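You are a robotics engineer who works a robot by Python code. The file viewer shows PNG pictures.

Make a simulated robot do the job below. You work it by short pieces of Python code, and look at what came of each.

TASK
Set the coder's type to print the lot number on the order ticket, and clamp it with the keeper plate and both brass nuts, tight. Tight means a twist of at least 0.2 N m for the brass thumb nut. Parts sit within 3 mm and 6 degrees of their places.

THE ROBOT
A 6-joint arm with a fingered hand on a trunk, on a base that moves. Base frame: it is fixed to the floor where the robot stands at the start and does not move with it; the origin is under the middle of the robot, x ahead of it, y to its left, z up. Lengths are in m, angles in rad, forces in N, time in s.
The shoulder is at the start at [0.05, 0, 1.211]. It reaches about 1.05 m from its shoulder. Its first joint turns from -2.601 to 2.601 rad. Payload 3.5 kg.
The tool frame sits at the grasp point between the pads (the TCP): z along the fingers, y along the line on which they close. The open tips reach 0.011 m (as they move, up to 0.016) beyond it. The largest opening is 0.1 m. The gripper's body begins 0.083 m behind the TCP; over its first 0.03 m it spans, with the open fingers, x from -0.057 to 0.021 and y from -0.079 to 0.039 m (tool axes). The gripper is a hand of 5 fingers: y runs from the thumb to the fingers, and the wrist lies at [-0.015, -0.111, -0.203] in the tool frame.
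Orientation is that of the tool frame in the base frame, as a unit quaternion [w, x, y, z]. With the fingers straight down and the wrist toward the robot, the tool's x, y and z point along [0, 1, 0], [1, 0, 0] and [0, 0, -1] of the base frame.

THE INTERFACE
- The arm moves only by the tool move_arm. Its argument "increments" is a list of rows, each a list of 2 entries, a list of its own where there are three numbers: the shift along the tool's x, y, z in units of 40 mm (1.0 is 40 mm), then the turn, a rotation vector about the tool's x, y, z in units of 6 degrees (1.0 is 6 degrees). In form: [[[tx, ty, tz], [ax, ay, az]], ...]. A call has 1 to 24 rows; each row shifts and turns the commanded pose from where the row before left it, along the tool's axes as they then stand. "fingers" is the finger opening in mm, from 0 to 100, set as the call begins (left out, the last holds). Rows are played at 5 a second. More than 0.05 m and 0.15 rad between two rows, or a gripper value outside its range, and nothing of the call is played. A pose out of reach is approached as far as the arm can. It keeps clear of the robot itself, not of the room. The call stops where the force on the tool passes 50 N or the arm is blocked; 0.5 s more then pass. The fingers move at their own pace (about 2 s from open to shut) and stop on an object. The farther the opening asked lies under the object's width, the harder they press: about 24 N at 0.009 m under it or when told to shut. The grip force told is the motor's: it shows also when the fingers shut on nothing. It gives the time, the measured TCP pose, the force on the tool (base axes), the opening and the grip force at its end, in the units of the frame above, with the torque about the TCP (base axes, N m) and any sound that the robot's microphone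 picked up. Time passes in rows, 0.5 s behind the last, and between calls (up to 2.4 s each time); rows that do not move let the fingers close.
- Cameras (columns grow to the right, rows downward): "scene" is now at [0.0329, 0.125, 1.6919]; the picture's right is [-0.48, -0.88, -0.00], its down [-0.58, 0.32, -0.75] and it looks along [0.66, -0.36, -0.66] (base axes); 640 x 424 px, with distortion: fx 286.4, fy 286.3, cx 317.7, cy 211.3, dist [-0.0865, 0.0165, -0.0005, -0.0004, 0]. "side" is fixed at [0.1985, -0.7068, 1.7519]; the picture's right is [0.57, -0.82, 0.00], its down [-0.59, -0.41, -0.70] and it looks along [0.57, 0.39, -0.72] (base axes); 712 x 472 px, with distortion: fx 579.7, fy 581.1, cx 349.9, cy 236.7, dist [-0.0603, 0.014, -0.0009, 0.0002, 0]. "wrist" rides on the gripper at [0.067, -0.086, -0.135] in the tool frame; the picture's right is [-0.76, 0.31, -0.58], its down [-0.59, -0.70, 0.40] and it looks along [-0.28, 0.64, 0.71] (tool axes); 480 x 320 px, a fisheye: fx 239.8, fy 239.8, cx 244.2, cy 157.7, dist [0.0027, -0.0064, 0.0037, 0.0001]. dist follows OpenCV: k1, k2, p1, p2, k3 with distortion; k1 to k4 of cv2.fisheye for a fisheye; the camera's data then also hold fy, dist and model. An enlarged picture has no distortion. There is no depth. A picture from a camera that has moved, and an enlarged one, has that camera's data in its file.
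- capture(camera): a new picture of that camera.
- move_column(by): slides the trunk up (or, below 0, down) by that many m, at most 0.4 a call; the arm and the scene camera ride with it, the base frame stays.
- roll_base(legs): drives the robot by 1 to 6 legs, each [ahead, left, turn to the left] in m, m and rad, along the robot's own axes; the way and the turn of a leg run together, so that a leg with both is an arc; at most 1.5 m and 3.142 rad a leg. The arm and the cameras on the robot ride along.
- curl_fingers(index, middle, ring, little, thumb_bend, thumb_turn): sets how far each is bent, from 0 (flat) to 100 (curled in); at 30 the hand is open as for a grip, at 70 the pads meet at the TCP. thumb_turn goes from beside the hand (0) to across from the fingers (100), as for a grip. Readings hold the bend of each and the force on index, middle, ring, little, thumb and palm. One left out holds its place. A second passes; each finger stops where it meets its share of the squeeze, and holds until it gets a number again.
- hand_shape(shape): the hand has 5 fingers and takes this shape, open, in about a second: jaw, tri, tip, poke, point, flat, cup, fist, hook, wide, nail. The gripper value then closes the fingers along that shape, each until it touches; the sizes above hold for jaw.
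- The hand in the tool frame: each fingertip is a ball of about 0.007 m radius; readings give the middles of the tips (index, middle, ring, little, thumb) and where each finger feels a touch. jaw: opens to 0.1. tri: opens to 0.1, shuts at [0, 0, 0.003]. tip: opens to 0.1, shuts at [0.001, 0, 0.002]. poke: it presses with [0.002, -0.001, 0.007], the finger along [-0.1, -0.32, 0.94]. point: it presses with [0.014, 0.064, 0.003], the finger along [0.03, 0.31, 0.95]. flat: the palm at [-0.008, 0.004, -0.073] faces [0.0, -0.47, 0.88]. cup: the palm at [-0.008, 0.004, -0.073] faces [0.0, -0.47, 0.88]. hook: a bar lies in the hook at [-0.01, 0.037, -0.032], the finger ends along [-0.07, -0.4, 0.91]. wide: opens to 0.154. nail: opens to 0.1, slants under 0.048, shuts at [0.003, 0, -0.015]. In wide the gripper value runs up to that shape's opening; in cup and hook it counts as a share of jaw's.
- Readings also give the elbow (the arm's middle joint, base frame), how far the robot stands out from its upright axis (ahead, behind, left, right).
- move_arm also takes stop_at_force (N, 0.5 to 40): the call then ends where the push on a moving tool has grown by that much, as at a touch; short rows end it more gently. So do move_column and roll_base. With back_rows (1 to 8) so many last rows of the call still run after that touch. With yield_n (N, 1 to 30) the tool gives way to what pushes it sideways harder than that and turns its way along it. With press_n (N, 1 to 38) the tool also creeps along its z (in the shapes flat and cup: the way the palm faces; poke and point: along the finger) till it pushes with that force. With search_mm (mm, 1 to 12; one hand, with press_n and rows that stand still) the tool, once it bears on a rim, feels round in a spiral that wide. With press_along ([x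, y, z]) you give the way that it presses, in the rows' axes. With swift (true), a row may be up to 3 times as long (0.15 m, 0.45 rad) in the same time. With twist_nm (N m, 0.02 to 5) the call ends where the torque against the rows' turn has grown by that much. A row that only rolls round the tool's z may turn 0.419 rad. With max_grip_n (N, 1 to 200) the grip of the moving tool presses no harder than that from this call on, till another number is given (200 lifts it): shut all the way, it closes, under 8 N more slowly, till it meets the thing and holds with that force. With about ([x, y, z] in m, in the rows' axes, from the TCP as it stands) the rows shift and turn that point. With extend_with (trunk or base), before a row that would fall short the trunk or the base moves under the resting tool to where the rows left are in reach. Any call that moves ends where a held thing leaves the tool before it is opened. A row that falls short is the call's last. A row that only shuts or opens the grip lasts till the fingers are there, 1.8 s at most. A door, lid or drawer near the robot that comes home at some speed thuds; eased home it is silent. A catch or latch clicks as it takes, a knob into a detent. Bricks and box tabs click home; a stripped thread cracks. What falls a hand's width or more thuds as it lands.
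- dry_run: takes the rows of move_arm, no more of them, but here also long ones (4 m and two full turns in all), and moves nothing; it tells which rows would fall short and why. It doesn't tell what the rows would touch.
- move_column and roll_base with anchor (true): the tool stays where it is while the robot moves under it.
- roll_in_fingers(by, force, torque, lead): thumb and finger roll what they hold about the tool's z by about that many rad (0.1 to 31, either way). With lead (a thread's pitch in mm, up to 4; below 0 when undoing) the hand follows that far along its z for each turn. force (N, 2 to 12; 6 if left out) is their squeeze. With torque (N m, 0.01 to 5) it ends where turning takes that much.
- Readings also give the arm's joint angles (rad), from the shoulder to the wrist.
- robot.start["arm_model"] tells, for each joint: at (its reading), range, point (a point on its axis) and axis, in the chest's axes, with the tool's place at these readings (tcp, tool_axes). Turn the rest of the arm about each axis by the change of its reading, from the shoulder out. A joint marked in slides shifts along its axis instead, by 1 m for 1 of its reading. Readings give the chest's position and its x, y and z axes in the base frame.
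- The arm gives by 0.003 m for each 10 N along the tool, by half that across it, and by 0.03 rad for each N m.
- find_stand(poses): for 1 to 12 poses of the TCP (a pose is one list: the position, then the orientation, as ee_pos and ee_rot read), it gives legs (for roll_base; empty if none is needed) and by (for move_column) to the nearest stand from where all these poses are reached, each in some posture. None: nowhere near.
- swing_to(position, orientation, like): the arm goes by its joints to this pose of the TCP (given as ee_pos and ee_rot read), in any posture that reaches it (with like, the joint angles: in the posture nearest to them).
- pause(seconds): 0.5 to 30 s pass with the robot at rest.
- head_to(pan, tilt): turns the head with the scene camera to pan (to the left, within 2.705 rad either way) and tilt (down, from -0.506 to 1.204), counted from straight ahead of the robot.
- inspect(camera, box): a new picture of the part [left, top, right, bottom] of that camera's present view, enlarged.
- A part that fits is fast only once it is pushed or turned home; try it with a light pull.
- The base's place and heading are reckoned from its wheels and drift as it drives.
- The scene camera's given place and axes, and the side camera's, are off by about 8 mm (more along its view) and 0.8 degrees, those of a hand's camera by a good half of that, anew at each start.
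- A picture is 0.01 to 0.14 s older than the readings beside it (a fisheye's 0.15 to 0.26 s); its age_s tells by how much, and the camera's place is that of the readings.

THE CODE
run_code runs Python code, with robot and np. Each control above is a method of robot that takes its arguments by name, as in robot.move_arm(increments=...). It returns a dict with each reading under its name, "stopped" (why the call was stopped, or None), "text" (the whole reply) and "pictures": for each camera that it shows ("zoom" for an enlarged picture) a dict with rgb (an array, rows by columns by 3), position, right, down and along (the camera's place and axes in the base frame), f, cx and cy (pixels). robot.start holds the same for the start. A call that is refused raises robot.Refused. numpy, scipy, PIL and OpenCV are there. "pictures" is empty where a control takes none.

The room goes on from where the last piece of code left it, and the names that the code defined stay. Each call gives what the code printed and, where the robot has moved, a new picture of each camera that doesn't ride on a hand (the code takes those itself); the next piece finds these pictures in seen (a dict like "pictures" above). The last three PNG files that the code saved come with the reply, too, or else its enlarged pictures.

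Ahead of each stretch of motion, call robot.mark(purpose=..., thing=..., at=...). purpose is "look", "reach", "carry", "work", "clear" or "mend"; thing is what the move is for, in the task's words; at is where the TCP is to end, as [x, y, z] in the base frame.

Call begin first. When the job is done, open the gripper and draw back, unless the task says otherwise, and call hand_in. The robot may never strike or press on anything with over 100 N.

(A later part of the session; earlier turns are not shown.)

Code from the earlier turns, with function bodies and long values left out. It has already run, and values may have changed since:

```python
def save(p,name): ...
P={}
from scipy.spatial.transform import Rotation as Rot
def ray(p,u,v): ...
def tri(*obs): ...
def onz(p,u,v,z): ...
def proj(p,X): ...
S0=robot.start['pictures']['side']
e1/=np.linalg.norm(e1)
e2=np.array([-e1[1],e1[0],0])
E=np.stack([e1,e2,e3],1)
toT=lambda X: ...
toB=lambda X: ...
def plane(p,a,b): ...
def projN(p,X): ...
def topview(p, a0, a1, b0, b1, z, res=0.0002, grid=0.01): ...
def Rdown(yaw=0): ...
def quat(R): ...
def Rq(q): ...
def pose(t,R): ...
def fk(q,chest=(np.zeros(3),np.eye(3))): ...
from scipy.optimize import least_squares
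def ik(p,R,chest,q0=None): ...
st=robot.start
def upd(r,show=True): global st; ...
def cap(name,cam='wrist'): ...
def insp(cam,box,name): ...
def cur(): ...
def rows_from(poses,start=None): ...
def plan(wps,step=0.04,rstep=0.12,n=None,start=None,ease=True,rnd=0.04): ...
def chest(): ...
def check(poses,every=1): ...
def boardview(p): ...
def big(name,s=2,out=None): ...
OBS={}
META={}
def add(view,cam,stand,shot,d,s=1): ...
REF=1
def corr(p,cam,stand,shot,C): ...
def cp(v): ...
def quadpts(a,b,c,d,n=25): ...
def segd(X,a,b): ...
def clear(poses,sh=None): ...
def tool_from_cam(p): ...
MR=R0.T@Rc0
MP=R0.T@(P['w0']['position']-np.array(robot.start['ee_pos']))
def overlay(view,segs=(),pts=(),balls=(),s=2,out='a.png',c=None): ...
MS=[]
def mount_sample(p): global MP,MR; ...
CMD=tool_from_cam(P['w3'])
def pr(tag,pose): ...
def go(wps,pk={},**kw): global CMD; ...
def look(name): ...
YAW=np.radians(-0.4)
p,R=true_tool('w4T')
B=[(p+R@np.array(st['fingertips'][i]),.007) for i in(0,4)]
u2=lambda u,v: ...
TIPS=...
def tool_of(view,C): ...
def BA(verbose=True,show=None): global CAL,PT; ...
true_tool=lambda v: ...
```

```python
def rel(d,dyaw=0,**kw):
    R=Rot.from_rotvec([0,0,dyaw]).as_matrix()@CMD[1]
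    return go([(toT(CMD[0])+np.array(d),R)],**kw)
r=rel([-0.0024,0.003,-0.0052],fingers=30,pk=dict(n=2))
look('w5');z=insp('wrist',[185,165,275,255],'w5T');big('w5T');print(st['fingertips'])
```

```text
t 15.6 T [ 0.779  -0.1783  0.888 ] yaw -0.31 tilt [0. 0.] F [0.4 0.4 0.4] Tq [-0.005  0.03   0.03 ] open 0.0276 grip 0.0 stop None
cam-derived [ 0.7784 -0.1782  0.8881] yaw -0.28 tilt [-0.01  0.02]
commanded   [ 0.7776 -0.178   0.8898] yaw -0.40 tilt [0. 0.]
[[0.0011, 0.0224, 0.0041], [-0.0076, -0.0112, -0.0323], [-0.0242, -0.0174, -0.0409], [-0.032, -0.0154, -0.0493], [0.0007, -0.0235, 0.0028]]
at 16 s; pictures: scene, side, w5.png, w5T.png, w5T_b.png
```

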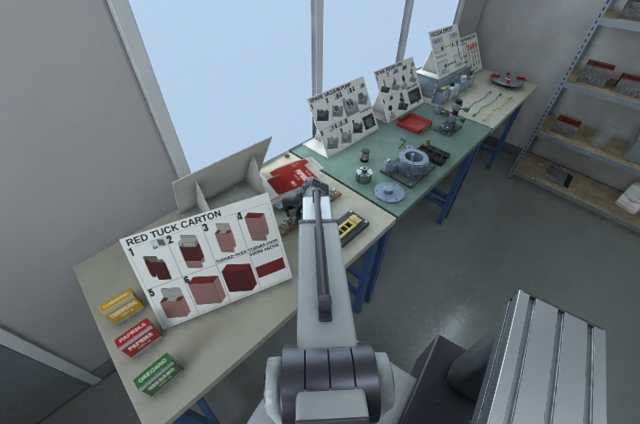

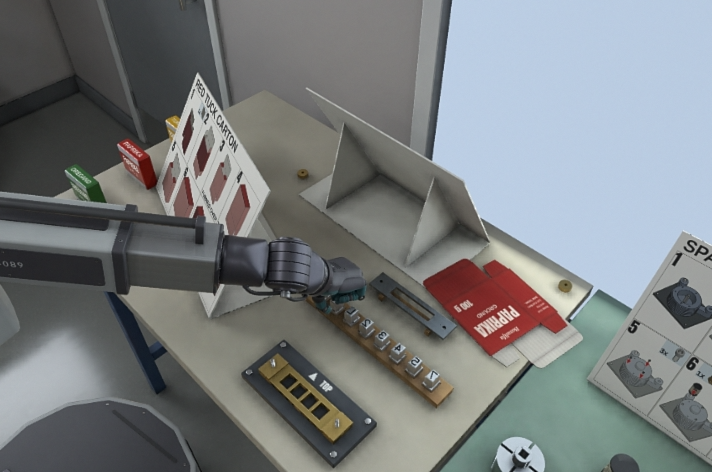

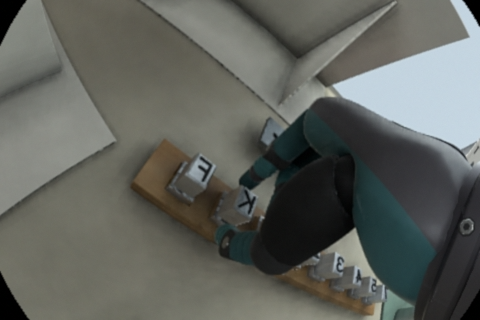

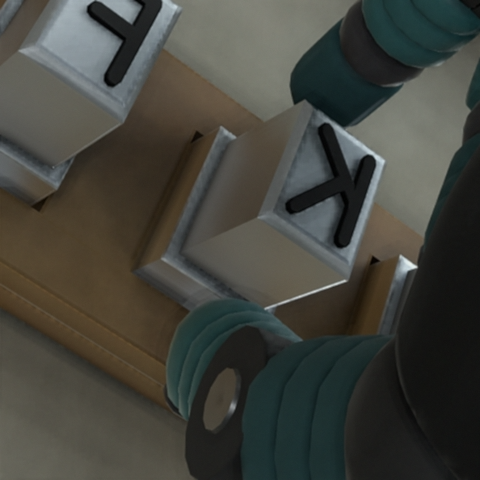

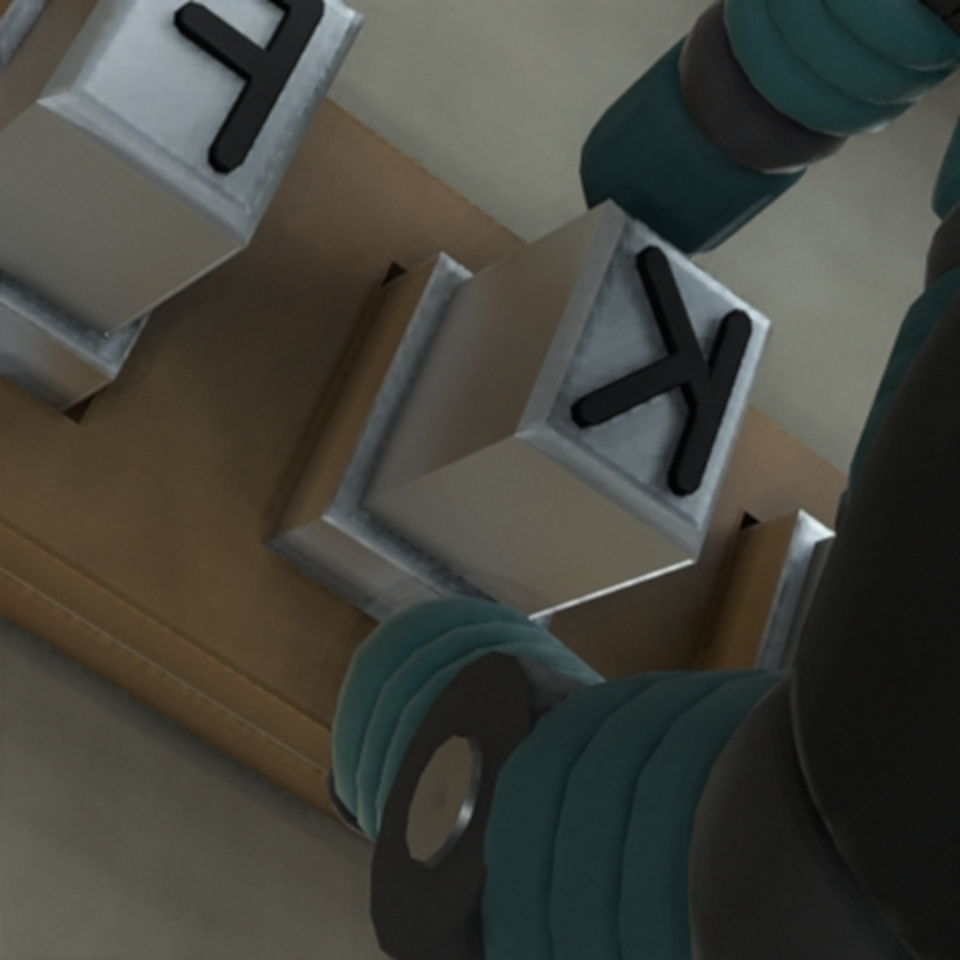

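```python
add('w5T','wrist',1,'w5',dict(KFL=(611,200),KFR=(772,322),KNR=(696,562),KNL=(518,436),KfFL=(443,252),KfNL=(326,518)),2)
add('w4T','wrist',1,'w4',dict(KfFL=(356,272),KfNL=(231,538)),2)
add('w3R','wrist',1,'w3',dict(KfFL=(373,590),KfNL=(349,707)),2)
add('s_r1','side',0,'S',dict(KfNL=(229,224)))
BA(show=['KFL','KFR','KNL','KNR','KfFL','KfNL']);p,R=true_tool('w5T');pr('tool',(p,R))
c=np.mean([PT[k] for k in ['KFL','KFR','KNL','KNR']],0);print('K top in tool',R.T@(c-p))
```

```text
wrist [-0.0008  0.0013  0.0046  0.0061  0.0033 -0.0022] sd [0.0006 0.0005 0.0009 0.0019 0.0022 0.002 ]
scene [ 0.0033 -0.0032 -0.007  -0.001   0.0067  0.0043] sd [0.0022 0.0024 0.0024 0.0026 0.0024 0.0024]
side [ 0.0024 -0.0017  0.007  -0.0012 -0.0016  0.0035] sd [0.0022 0.0024 0.0022 0.0023 0.0021 0.0019]
{0: array([-0.003 , -0.0023, -0.0008])}
  c0 [ 0.3  0.  -0.1  0.5 -0.7  0.4]
  c2 [-0.4  0.1  0.2 -0.2  1.  -0.6]
  w0 [-0.4 -0.   0.4 -0.4 -2.6  1.4]
  w1 [ 0.3  0.1 -0.1  0.   0.9  0.7]
  w2 [-0.3  0.1  0.1 -0.5  1.1 -1.4]
  w3 [-0.8  0.  -1.1  1.8  1.5 -1.5]
  w4 [ 0.2 -0.2  0.2  0.3  0.   0.6]
  w5 [ 0.9 -0.2  0.3 -0.7 -1.2  0. ]
[('sa', 0.65, {'pRFR': array([ 0.4, -2.4])}), ('w1H', 0.54, {}), ('c2W', 0.41, {}), ('w1R', 0.93, {'KNL': array([-2.4, -1.6]), 'ZFR': array([0.2, 2. ])}), ('sb', 0.49, {}), ('i_wH', 0.74, {}), ('i_wR', 0.4, {}), ('c_work', 0.25, {}), ('i_cB', 0.33, {}), ('s_board', 0.34, {}), ('s_nR', 0.06, {}), ('w2nL', 0.05, {}), ('w2T', 0.17, {}), ('w2nR', 0.1, {}), ('c2B', 0.55, {}), ('w3N', 0.23, {}), ('w3B', 0.43, {}), ('w3R', 0.5, {}), ('s_r1', 0.41, {}), ('s_r2', 0.24, {}), ('w4T', 0.21, {}), ('w4K', 0.23, {}), ('w5T', 0.27, {}), ('tip0', 2.0, {'w4T': array([-2.8, -0. ])}), ('tip1', 0.36, {}), ('tip2', 2.6, {'s4T': array([-1.3, -3.5])}), ('tip3', 0.87, {})]
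KFL [ 0.7891 -0.1713  0.8935] [0.6 0.6 0.9]
KFR [ 0.7895 -0.1873  0.8927] [0.6 0.6 0.9]
KNL [ 0.7692 -0.1712  0.8936] [0.6 0.6 0.9]
KNR [ 0.7693 -0.1871  0.8932] [0.6 0.6 0.9]
KfFL [ 0.7907 -0.1689  0.8732] [0.7 0.6 1.2]
KfNL [ 0.7674 -0.1693  0.8725] [0.6 0.6 1. ]
tool [ 0.7795 -0.1784  0.8886] yaw -0.28 tilt [ 0.06 -0.01]
K top in tool [-0.0009 -0.0002 -0.0047]
at 16 s; pictures: none, as the robot has not moved
```

```python
r=upd(robot.move_arm(increments=[[[0,0,0],[0,0,0]]],fingers=0,max_grip_n=20));print(r['text'])
look('w6');z=insp('wrist',[185,165,275,255],'w6T');big('w6T')
```

```text
t 16.7 T [ 0.7791 -0.1784  0.888 ] yaw -0.31 tilt [0. 0.] F [-0.3 -0.5  0.1] Tq [-0.006 -0.021  0.02 ] open 0.0204 grip 20.3 stop None
time_s: 16.7
ee_pos: [0.738, -0.3068, 0.888]
ee_rot: [0.0, 0.766, 0.643, 0.0]
ft_force: [-0.4, -0.4, 0.1]
mean force: [0.23, 0.03, 0.04]
wrist_torque: [-0.01, -0.02, 0.02]
opening: 0.0204
gripper_force: 20.3
shape: tip
bend: [63.0, 93.0, 95.0, 98.0, 64.0, 100.0]
finger forces: [15.2, 0.0, 0.0, 0.0, 15.2, 0.1]
fingertips: [[-0.0002, 0.0154, 0.003], [-0.0079, -0.0129, -0.0355], [-0.024, -0.0172, -0.0436], [-0.0328, -0.0165, -0.052], [-0.0006, -0.0128, 0.0023]]
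touch: [[-0.0005, 0.0114, 0.0029], -, -, -, [0.0001, -0.0083, 0.0025]]
joint angles: [0.918, 1.365, 0.0, 0.105, 0.534, -0.93, -0.976]
elbow: [0.5669, -0.2222, 1.1152]
joints allow a turn about the tool's z of: [3.316, -2.094]
trunk travel left (down, up): [-0.706, 0.004]
robot x, y, heading: [0.2291, 0.1548, 0.003]
stands out: [0.55, 0.339, 0.32, 0.525]
chest position: [0.2293, 0.1524, 1.2109]
chest axes: [[1.0, -0.0026, 0.001], [0.0026, 1.0, 0.0004], [-0.001, -0.0004, 1.0]]
head pan, tilt: [-0.951, 0.798]
cam-derived [ 0.7785 -0.1783  0.8882] yaw -0.29 tilt [-0.03  0.03]
commanded   [ 0.7776 -0.178   0.8898] yaw -0.40 tilt [0. 0.]
at 17 s; pictures: scene, side, w6.png, w6T.png, w6T_b.png
```

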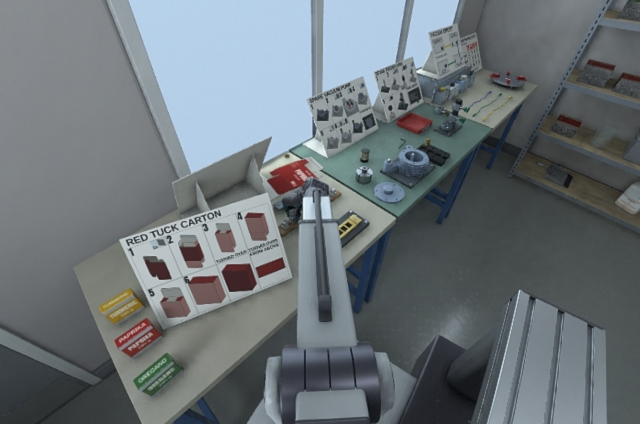

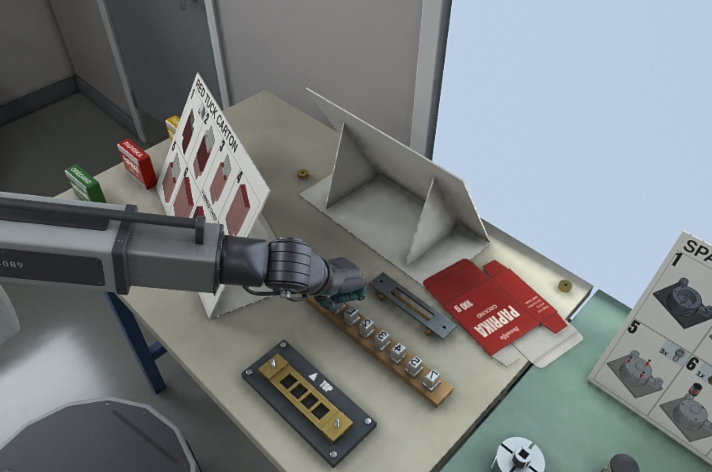

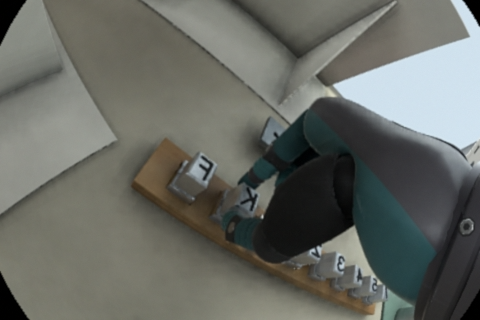

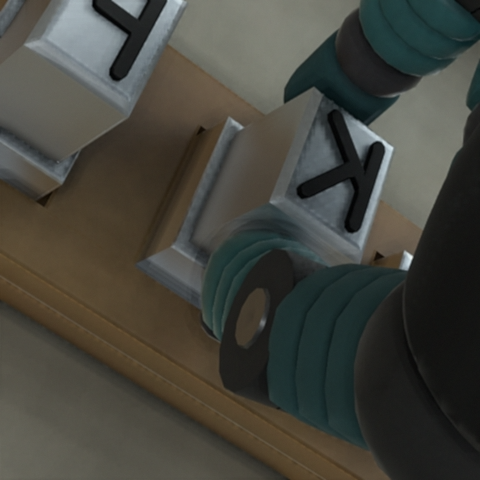

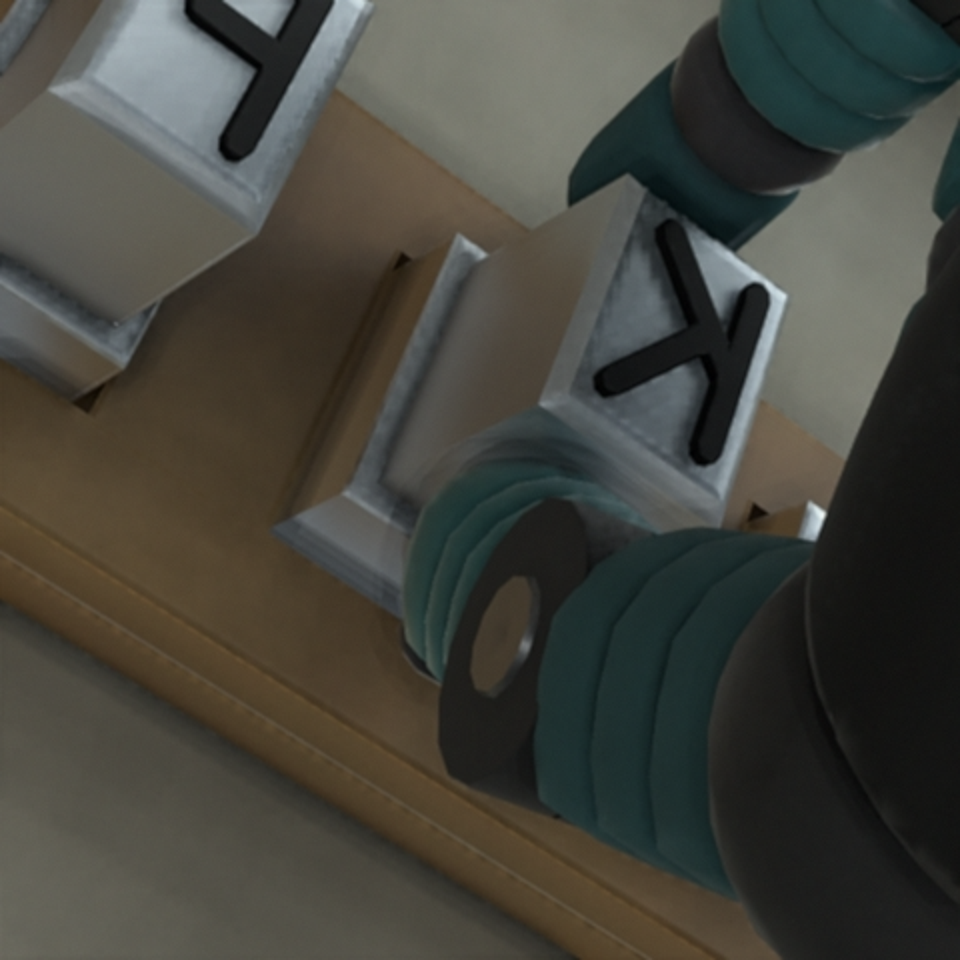

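```python
SL=[np.array([0.6092-0.0003*i,-0.2338-0.026*i]) for i in range(4)]
robot.mark(purpose='carry',thing='type K',at=list(map(float,toB([SL[3][0],SL[3][1],0.895]))))
c=toT(CMD[0])
r=go([([c[0],c[1],0.945],Rdown(YAW)),([0.606,-0.3106,0.945],Rdown(YAW)),([0.606,-0.3106,0.914],Rdown(YAW))],pk=dict(step=0.025,rnd=0.022),hold=2)
print(r['finger forces'],r['fingertips'],r['touch'])
look('w7');insp('wrist',[175,165,275,265],'w7T');big('w7T');insp('side',[262,345,380,424],'s7T');big('s7T')
```

```text
t 20.6 T [ 0.6074 -0.3118  0.9131] yaw -0.31 tilt [0. 0.] F [-0.8 -0.  -1.1] Tq [-0.005  0.03   0.   ] open 0.0155 grip 19.9 stop None
[17.5, 0.0, 0.1, 0.1, 17.3, 0.0] [[0.0019, 0.0165, 0.003], [-0.0082, -0.0154, -0.0496], [-0.0226, -0.0205, -0.0539], [-0.0315, -0.0173, -0.0638], [-0.0006, -0.0128, 0.0023]] [[0.0006, 0.0123, 0.003], None, None, None, [0.0, -0.0073, 0.0025]]
cam-derived [ 0.6068 -0.3109  0.9125] yaw -0.40 tilt [0.03 0.04]
commanded   [ 0.606  -0.3106  0.914 ] yaw -0.40 tilt [0. 0.]
at 21 s; pictures: scene, side, w7T_b.png, s7T.png, s7T_b.png
```

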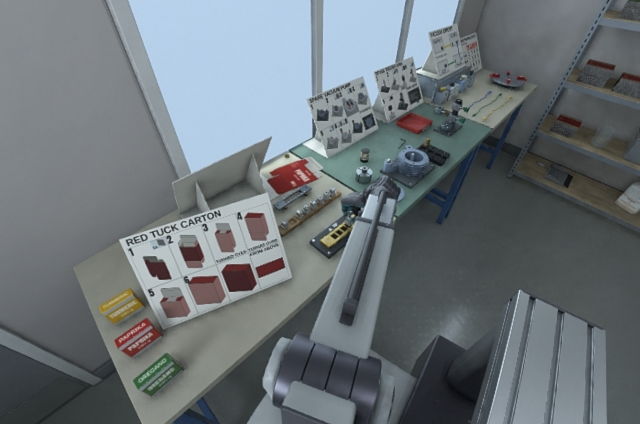

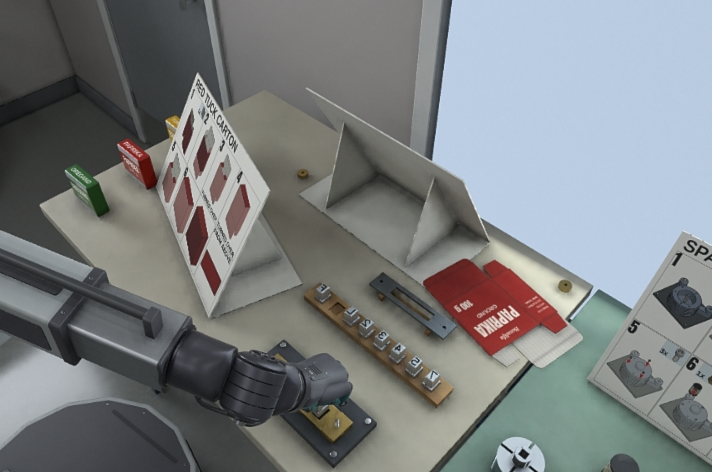

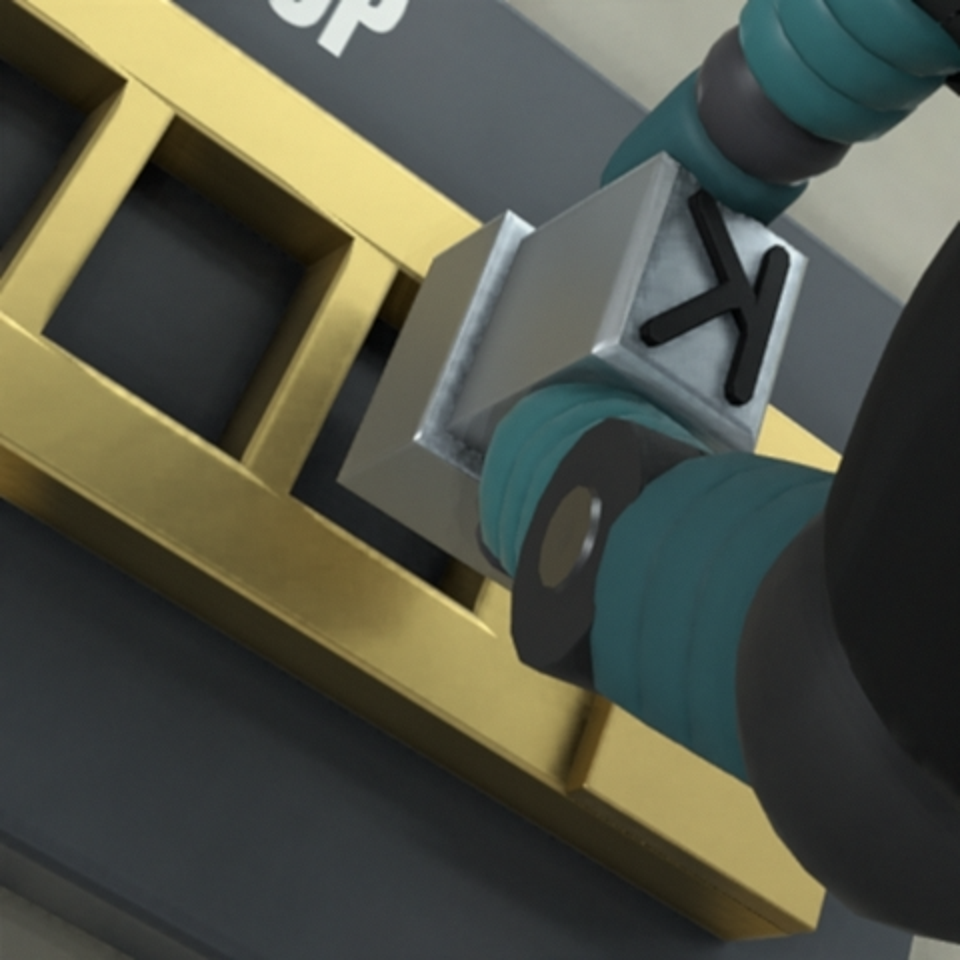

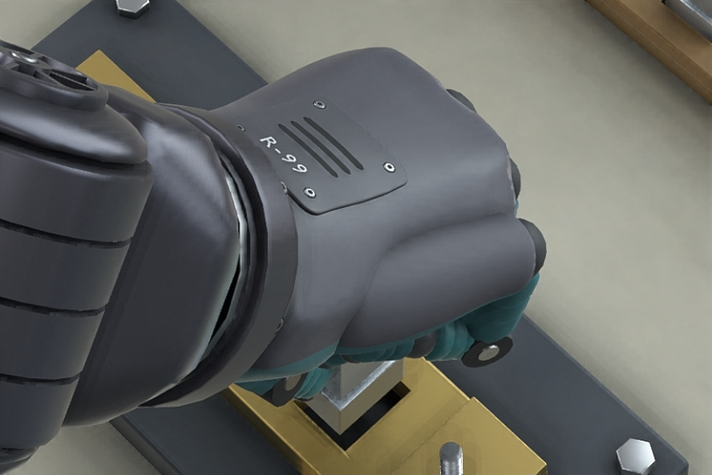

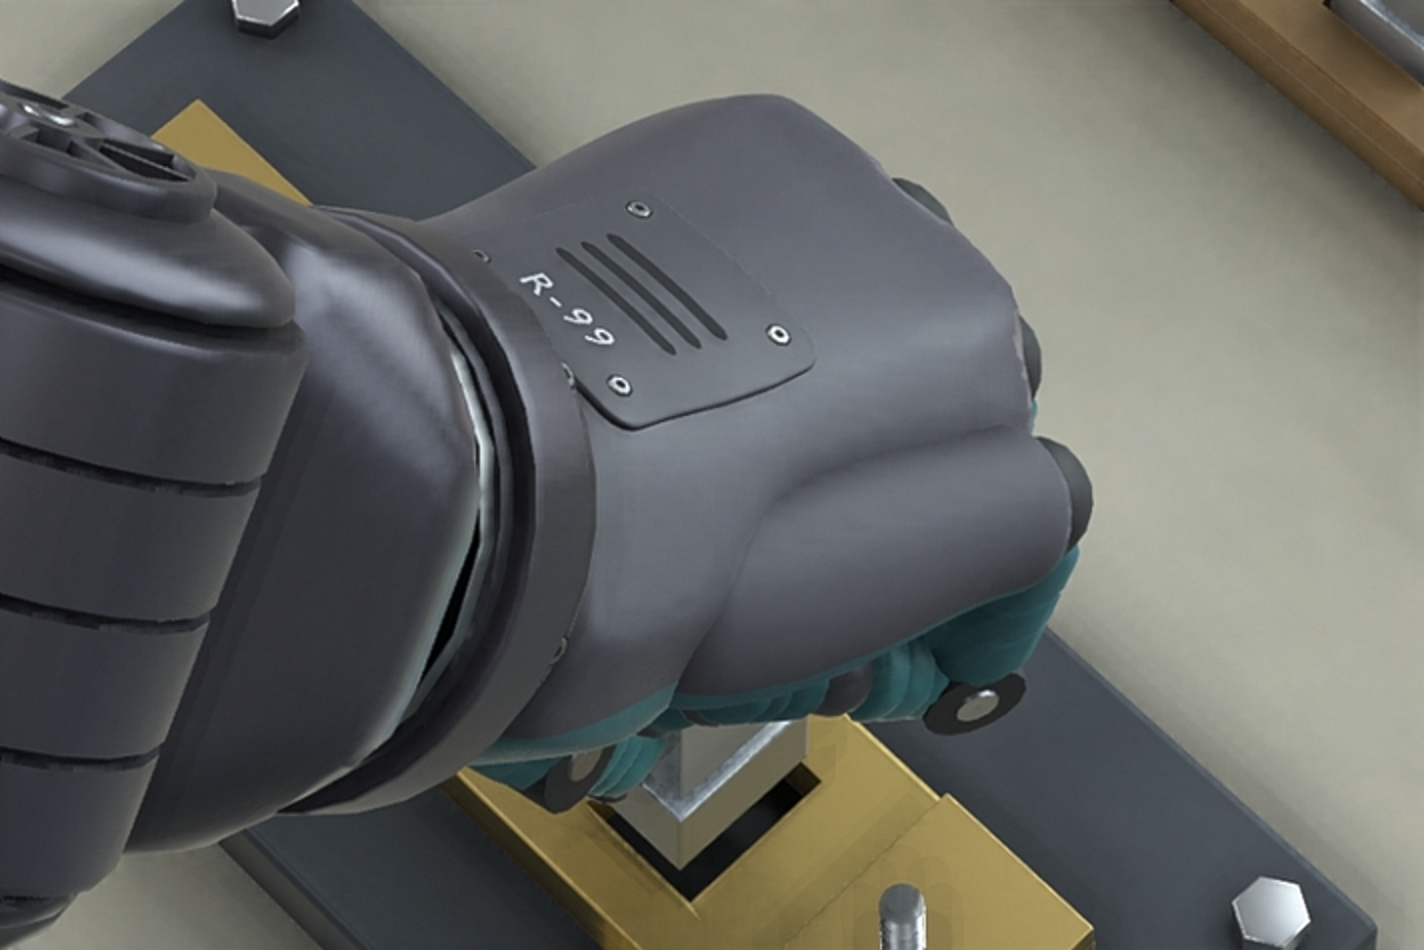

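```python
from scipy.ndimage import map_coordinates,gaussian_filter
HC=np.array([0.6087,-0.2728,0.8762]);HY=np.radians(-0.45)
def HF(v):  # holder frame (a ahead, b left, c up) -> base
    v=np.asarray(v,float);return (HC+v@Rot.from_rotvec([0,0,HY]).as_matrix().T)@E.T
def HI(X): return (np.asarray(X)@E-HC)@Rot.from_rotvec([0,0,HY]).as_matrix()
DIM=dict(sw=0.0206,sd=0.0246,h1=0.0205,h2=0.0335,bw=0.020,bd=0.024,tw=0.016,td=0.020,pitch=0.026)
SG={'F':1,'N':-1,'L':1,'R':-1}
def slotpt(i,c,D): return np.array([SG[c[0]]*D['sd']/2,(1.5-i)*D['pitch']+SG[c[1]]*D['sw']/2,0])
def typept(lv,c,D):
    if lv=='t': return np.array([SG[c[0]]*D['td']/2,SG[c[1]]*D['tw']/2,D['h2']])
    return np.array([SG[c[0]]*D['bd']/2,SG[c[1]]*D['bw']/2,D['h2']-D['h1'] if lv=='f' else 0])
def bump(c,d):
    Rc=np.stack([c['right'],c['down'],c['along']],1);q=dict(c);Rn=Rc@Rot.from_rotvec(d[3:]).as_matrix()
    q.update(position=c['position']+Rc@d[:3],right=Rn[:,0],down=Rn[:,1],along=Rn[:,2]);return q
def fit_type(obs,x0,free=(),ret=False):
    views=list(obs);cams=[cp(v) for v in views]
    def un(x):
        D=dict(DIM);D.update({k:DIM[k]+x[6+6*len(views)+i] for i,k in enumerate(free)});return x[:6],[bump(c,x[6+6*i:12+6*i]) for i,c in enumerate(cams)],D
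    def pt(k,t,D):
        if k in PT: return PT[k] if not k.startswith('s') or k.startswith('st') else HF(slotpt(int(k[1]),k[2:],D))
        if k[0]=='s': return HF(slotpt(int(k[1]),k[2:],D))
        return HF(t[:3]+Rot.from_rotvec(t[3:]).apply(typept(k[0],k[2:],D)))
    def res(x,det=False):
        t,cs,D=un(x);o=[];dd={}
        for v,c in zip(views,cs):
            for k,uv in obs[v].items():
                e=projN(c,pt(k,t,D))-np.array(u2(*uv));o.append(e/(0.6 if k not in PT or k[0]=='s' else 2));dd[v+':'+k]=e.round(1)
        if det: return dd
        pri=np.tile([.001]*3+[.002]*3,len(views))
        return np.r_[np.concatenate(o),x[6:6+6*len(views)]/pri,x[6+6*len(views):]/0.001,t[3:]/0.1]
    s=least_squares(res,np.r_[x0,np.zeros(3+6*len(views)+len(free))],x_scale=1e-3,loss='soft_l1',f_scale=2)
    t,cs,D=un(s.x);sd=np.sqrt(np.diag(np.linalg.inv(s.jac.T@s.jac)))
    print('bottom centre mm',(t[:3]*1000).round(2),'sd',(sd[:3]*1000).round(2),'rot deg',np.degrees(t[3:]).round(2),np.degrees(sd[3:6]).round(2));print({k:round(D[k]*1000,2) for k in free});print({k:e for k,e in res(s.x,True).items() if np.abs(e).max()>1})
    return t,cs,D
META['w7T']=('wrist',1,'w7');META['s7T']=('side',0,'S')
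obs={'w7T':{'s2FL':(175,116),'s2FR':(355,238),'s2NR':(243,459),'s2NL':(42,334),'s1FR':(128,79),'s3FL':(399,268),'s3NL':(290,494),'s3NR':(473,610),'pRNR':(817,929),
 't_FL':(665,152),'t_FR':(807,258),'t_NL':(594,350),'f_FL':(509,211),'f_NL':(416,441),'b_FL':(435,260),'b_NL':(338,481)},
 's7T':{'b_NR':(681,869),'f_NR':(681,820),'b_FR':(807,752),'s3NR':(688,901),'s3FR':(821,781),'stR':(902,900),'bFR':(1272,912)}}
t,cs,D=fit_type(obs,[0,-0.039,0.006],free=('sw','sd','h1','h2','bw','bd'))
```

```text
bottom centre mm [ -1.08 -38.57   8.26] sd [0.27 0.11 0.54] rot deg [0.9  3.43 0.62] [0.33 0.36 0.2 ]
{'sw': np.float64(20.63), 'sd': np.float64(24.62), 'h1': np.float64(21.4), 'h2': np.float64(33.91), 'bw': np.float64(19.25), 'bd': np.float64(24.01)}
{'w7T:s2NR': array([-1.1,  1. ]), 'w7T:s1FR': array([-0. ,  1.1]), 'w7T:pRNR': array([-2. ,  4.5]), 's7T:s3NR': array([ 1.6, -0.2]), 's7T:stR': array([-1.3, -0.2]), 's7T:bFR': array([-2., -1.])}
at 21 s; pictures: none, as the robot has not moved
```

```python
def edge_pts(view,c,segs,rng=3.0,n=14,trim=0.12,thr=4):
    """for each 3D segment: snap samples to the strongest colour edge along the normal"""
    img=gaussian_filter(np.asarray(P[view]['rgb']).astype(float),(0.6,0.6,0));H,W=img.shape[:2];out=[]
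    for j,(a,b) in enumerate(segs):
        A,B=projN(c,a),projN(c,b);d=(B-A)/np.linalg.norm(B-A);nn=np.array([-d[1],d[0]])
        for s in np.linspace(trim,1-trim,n):
            q=A+(B-A)*s
            if not(rng+3<q[0]<W-rng-3 and rng+3<q[1]<H-rng-3): continue
            ts=np.arange(-rng-.5,rng+.51,0.25);g=np.zeros(len(ts))
            prof=np.mean([np.stack([map_coordinates(img[...,k],[q[1]+ts*nn[1]+o*d[1],q[0]+ts*nn[0]+o*d[0]],order=1) for k in range(3)],1) for o in(-1.5,0,1.5)],0)
            g=np.linalg.norm(prof[4:]-prof[:-4],axis=1);tt=ts[2:-2];i=int(np.argmax(g))
            if g[i]<thr or i==0 or i==len(g)-1: continue
            m=(np.abs(tt-tt[i])<=1.0);w=np.clip(g[m]-0.6*g[i],0,None);out.append((j,q+nn*(w@tt[m]/w.sum())))
    return out
def TP(t,lv,c,D): return HF(t[:3]+Rot.from_rotvec(t[3:]).apply(typept(lv,c,D)))
def lerp(a,b,s0,s1): return a+(b-a)*s0,a+(b-a)*s1
def wsegs(t,D,i):
    T=lambda lv,c:TP(t,lv,c,D);S=lambda j,c:HF(slotpt(j,c,D))
    sh=lambda c:HF(t[:3]+Rot.from_rotvec(t[3:]).apply(typept('t',c,D)-[0,0,D['h1']]))
    L=[(T('b','FL'),T('b','NL')),lerp(T('b','NL'),T('b','NR'),0,.6),(T('b','FL'),T('f','FL')),lerp(T('t','FL'),sh('FL'),0,.85),(T('t','FL'),T('t','FR')),lerp(T('t','FR'),T('t','NR'),0,.8),(T('b','NL'),T('f','NL')),lerp(T('t','NL'),sh('NL'),0,.35)]
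    for j in range(max(0,i-2),i): L+=[(S(j,'FL'),S(j,'FR')),(S(j,'FL'),S(j,'NL')),(S(j,'NL'),S(j,'NR')),(S(j,'FR'),S(j,'NR'))]
    L+=[(S(i,'FL'),S(i,'NL')),(S(i,'NL'),S(i,'NR'))]
    return L
def ssegs(t,D,i):
    T=lambda lv,c:TP(t,lv,c,D);S=lambda j,c:HF(slotpt(j,c,D))
    return [(T('b','NR'),T('b','FR')),lerp(T('b','NR'),T('b','NL'),0,.8),(S(i,'NR'),S(i,'FR')),(S(i,'NR'),S(i,'NL')),lerp(S(i,'FR'),S(i,'FL'),0,.25),(T('b','NR'),T('f','NR'))]
def refine(views,segf,t,cs,D,i,free=(),it=3,rng=3,out=True):
    for k in range(it):
        EP=[edge_pts(v,c,f(t,D,i),rng=rng if k==0 else 2) for v,c,f in zip(views,cs,segf)]
        def un(x):
            DD=dict(D);DD.update({kk:D[kk]+x[6+6*len(views)+m] for m,kk in enumerate(free)});return t+x[:6],[bump(c,x[6+6*m:12+6*m]) for m,c in enumerate(cs)],DD
        def res(x):
            tt,cc,DD=un(x);o=[]
            for c,f,ep in zip(cc,segf,EP):
                sg=np.array(f(tt,DD,i));U=projN(c,sg);J=np.array([e[0] for e in ep]);Q=np.array([e[1] for e in ep])
                d=U[J,1]-U[J,0];d/=np.linalg.norm(d,axis=1)[:,None];w=Q-U[J,0];o.append((w[:,0]*d[:,1]-w[:,1]*d[:,0])/0.6)
            return np.r_[np.concatenate(o),x[6:6+6*len(views)]/np.tile([.0005]*3+[.001]*3,len(views)),x[6+6*len(views):]/0.0005,x[3:6]/0.1]
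        s=least_squares(res,np.zeros(6+6*len(views)+len(free)),x_scale=1e-3,loss='cauchy',f_scale=1)
        t,cs,D=un(s.x)
    sd=np.sqrt(np.diag(np.linalg.inv(s.jac.T@s.jac)))
    print('edges: bottom centre mm',(t[:3]*1000).round(2),'slot b %.1f'%((1.5-i)*D['pitch']*1000),'sd',(sd[:3]*1000).round(2),'rot deg',np.degrees(t[3:]).round(2),np.degrees(sd[3:6]).round(2),'med res',np.median(np.abs(s.fun)).round(2),[len(e) for e in EP]);print({k:round(float(D[k])*1000,2) for k in free})
    if out:
        for v,c,f,o in zip(views,cs,segf,['a.png','b.png','c.png']): overlay(v,segs=f(t,D,i),c=c,out=o)
    return t,cs,D
D['bw']=0.020;D['h1']=0.021
t,cs,D2=refine(['w7T','s7T'],[wsegs,ssegs],t,cs,D,3,free=('sw','sd','h1','h2','bw','bd'))
```

```text
edges: bottom centre mm [ -1.25 -38.63   8.62] slot b -39.0 sd [0.16 0.05 0.28] rot deg [0.55 3.45 1.08] [0.34 0.43 0.11] med res 0.16 [198, 82]
{'sw': 20.75, 'sd': 24.75, 'h1': 21.0, 'h2': 33.71, 'bw': 19.83, 'bd': 23.86}
at 21 s; pictures: a.png, b.png
```

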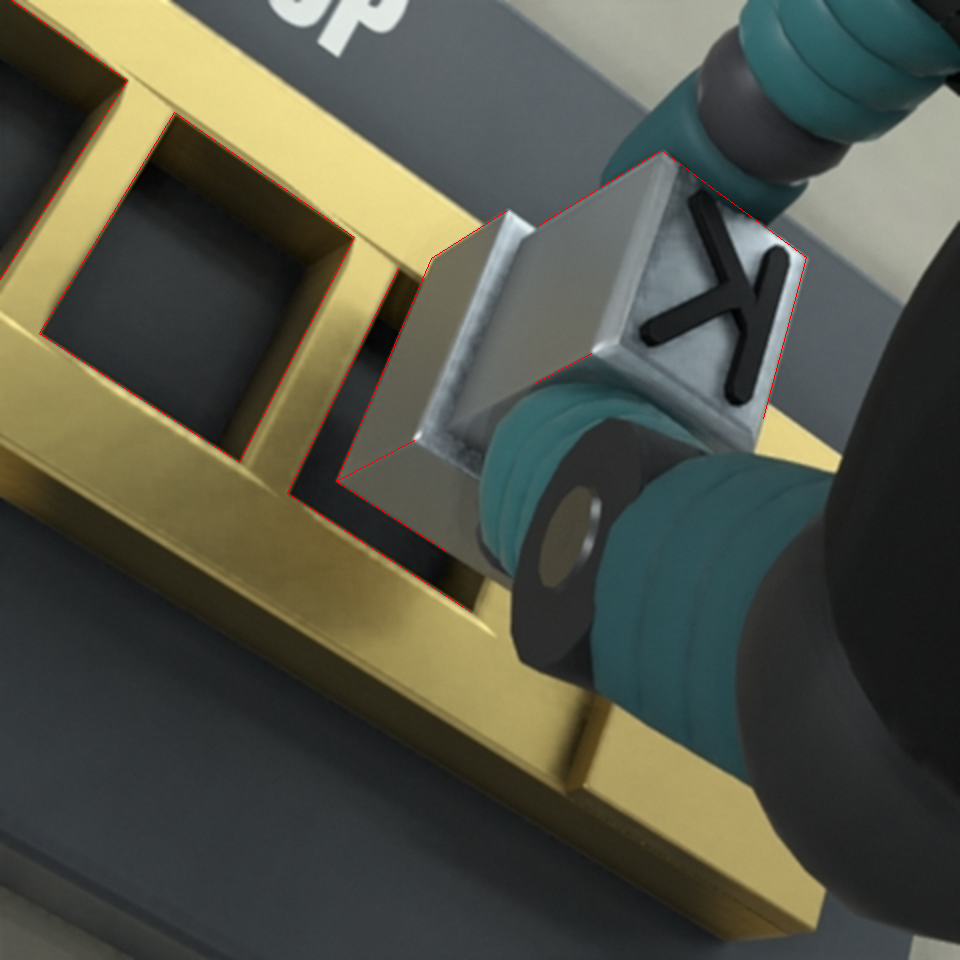

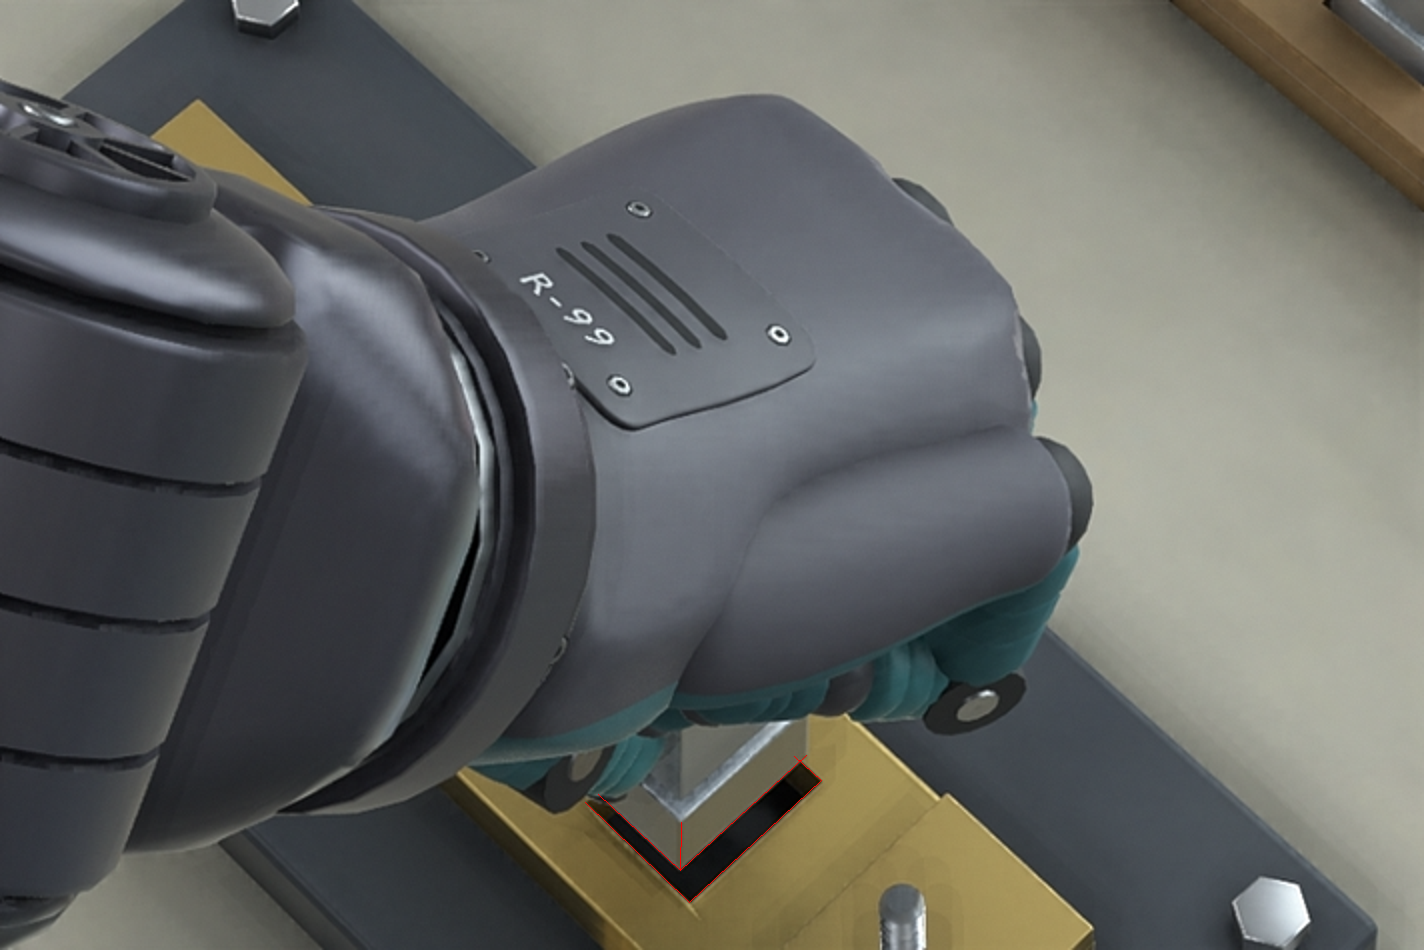

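```python
DIM.update(sw=0.0208,sd=0.0248,h1=0.021,h2=0.0338,bw=0.0199,bd=0.0239)
RH=E@Rot.from_rotvec([0,0,HY]).as_matrix()
def corrected(t,target,base=None):
    p,R=base or CMD
    Rc=RH@Rot.from_rotvec(t[3:]).as_matrix().T@RH.T
    return toT(Rc@(p-HF(t[:3]))+HF(target)),Rc@R
def inhand(t,c):  # type pose in the camera frame
    Rc=np.stack([c['right'],c['down'],c['along']],1);return Rc.T@(HF(t[:3])-c['position']),Rc.T@RH@Rot.from_rotvec(t[3:]).as_matrix()
def from_hand(ih,c):
    Rc=np.stack([c['right'],c['down'],c['along']],1);return np.r_[HI(c['position']+Rc@ih[0]),Rot.from_matrix(RH.T@Rc@ih[1]).as_rotvec()]
IH=inhand(t,cs[0]);IH0=IH;cs7=cs
def camdiff(c0,c1):
    R0=np.stack([c0['right'],c0['down'],c0['along']],1);R1=np.stack([c1['right'],c1['down'],c1['along']],1)
    return np.r_[R0.T@(c1['position']-c0['position']),Rot.from_matrix(R0.T@R1).as_rotvec()]
DW=camdiff(cp('w7T'),cs[0]);DS=camdiff(cp('s7T'),cs[1]);print(DW,DS)
tg=corrected(t,[0,-0.039,0.002])
r=go([tg],pk=dict(n=3),hold=2)
NV=[8]
def views(i,sbox=None):
    n=NV[0];NV[0]+=1;w='w%dT'%n;s='s%dT'%n
    insp('wrist',[175,165,275,265],w);META[w]=('wrist',1,'w%d'%n)
    uv=projN(corr(S0,'side',0,'S',CAL),HF([0,(1.5-i)*0.026,0.005]));insp('side',[uv[0]-59,uv[1]-45,uv[0]+59,uv[1]+34],s);META[s]=('side',0,'S')
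    return w,s
w,s=views(3);cs=[bump(cp(w),DW),bump(cp(s),DS)]
t,cs,_=refine([w,s],[wsegs,ssegs],from_hand(IH,cs[0]),cs,DIM,3,rng=5,it=4);print(st['finger forces'],st['touch'])
```

```text
[ 0.     -0.      0.0003  0.0014 -0.0007 -0.0021] [-0.0002  0.0001  0.0006  0.0002  0.0011  0.0004]
t 21.8 T [ 0.607  -0.3112  0.9063] yaw -1.44 tilt [ 3.13 -0.59] F [-0.5  0.3  0.5] Tq [ 0.021 -0.006  0.   ] open 0.0148 grip 19.4 stop None
edges: bottom centre mm [  2.18 -38.56   0.64] slot b -39.0 sd [0.19 0.04 0.12] rot deg [-0.3  -0.13  0.76] [0.17 0.24 0.1 ] med res 0.16 [159, 56]
{}
[17.6, 0.1, 0.0, 0.0, 17.6, 0.0] [[0.0004, 0.0116, 0.0038], None, None, None, [0.0, -0.0076, 0.0024]]
at 22 s; pictures: scene, side, s8T.png, a.png, b.png
```

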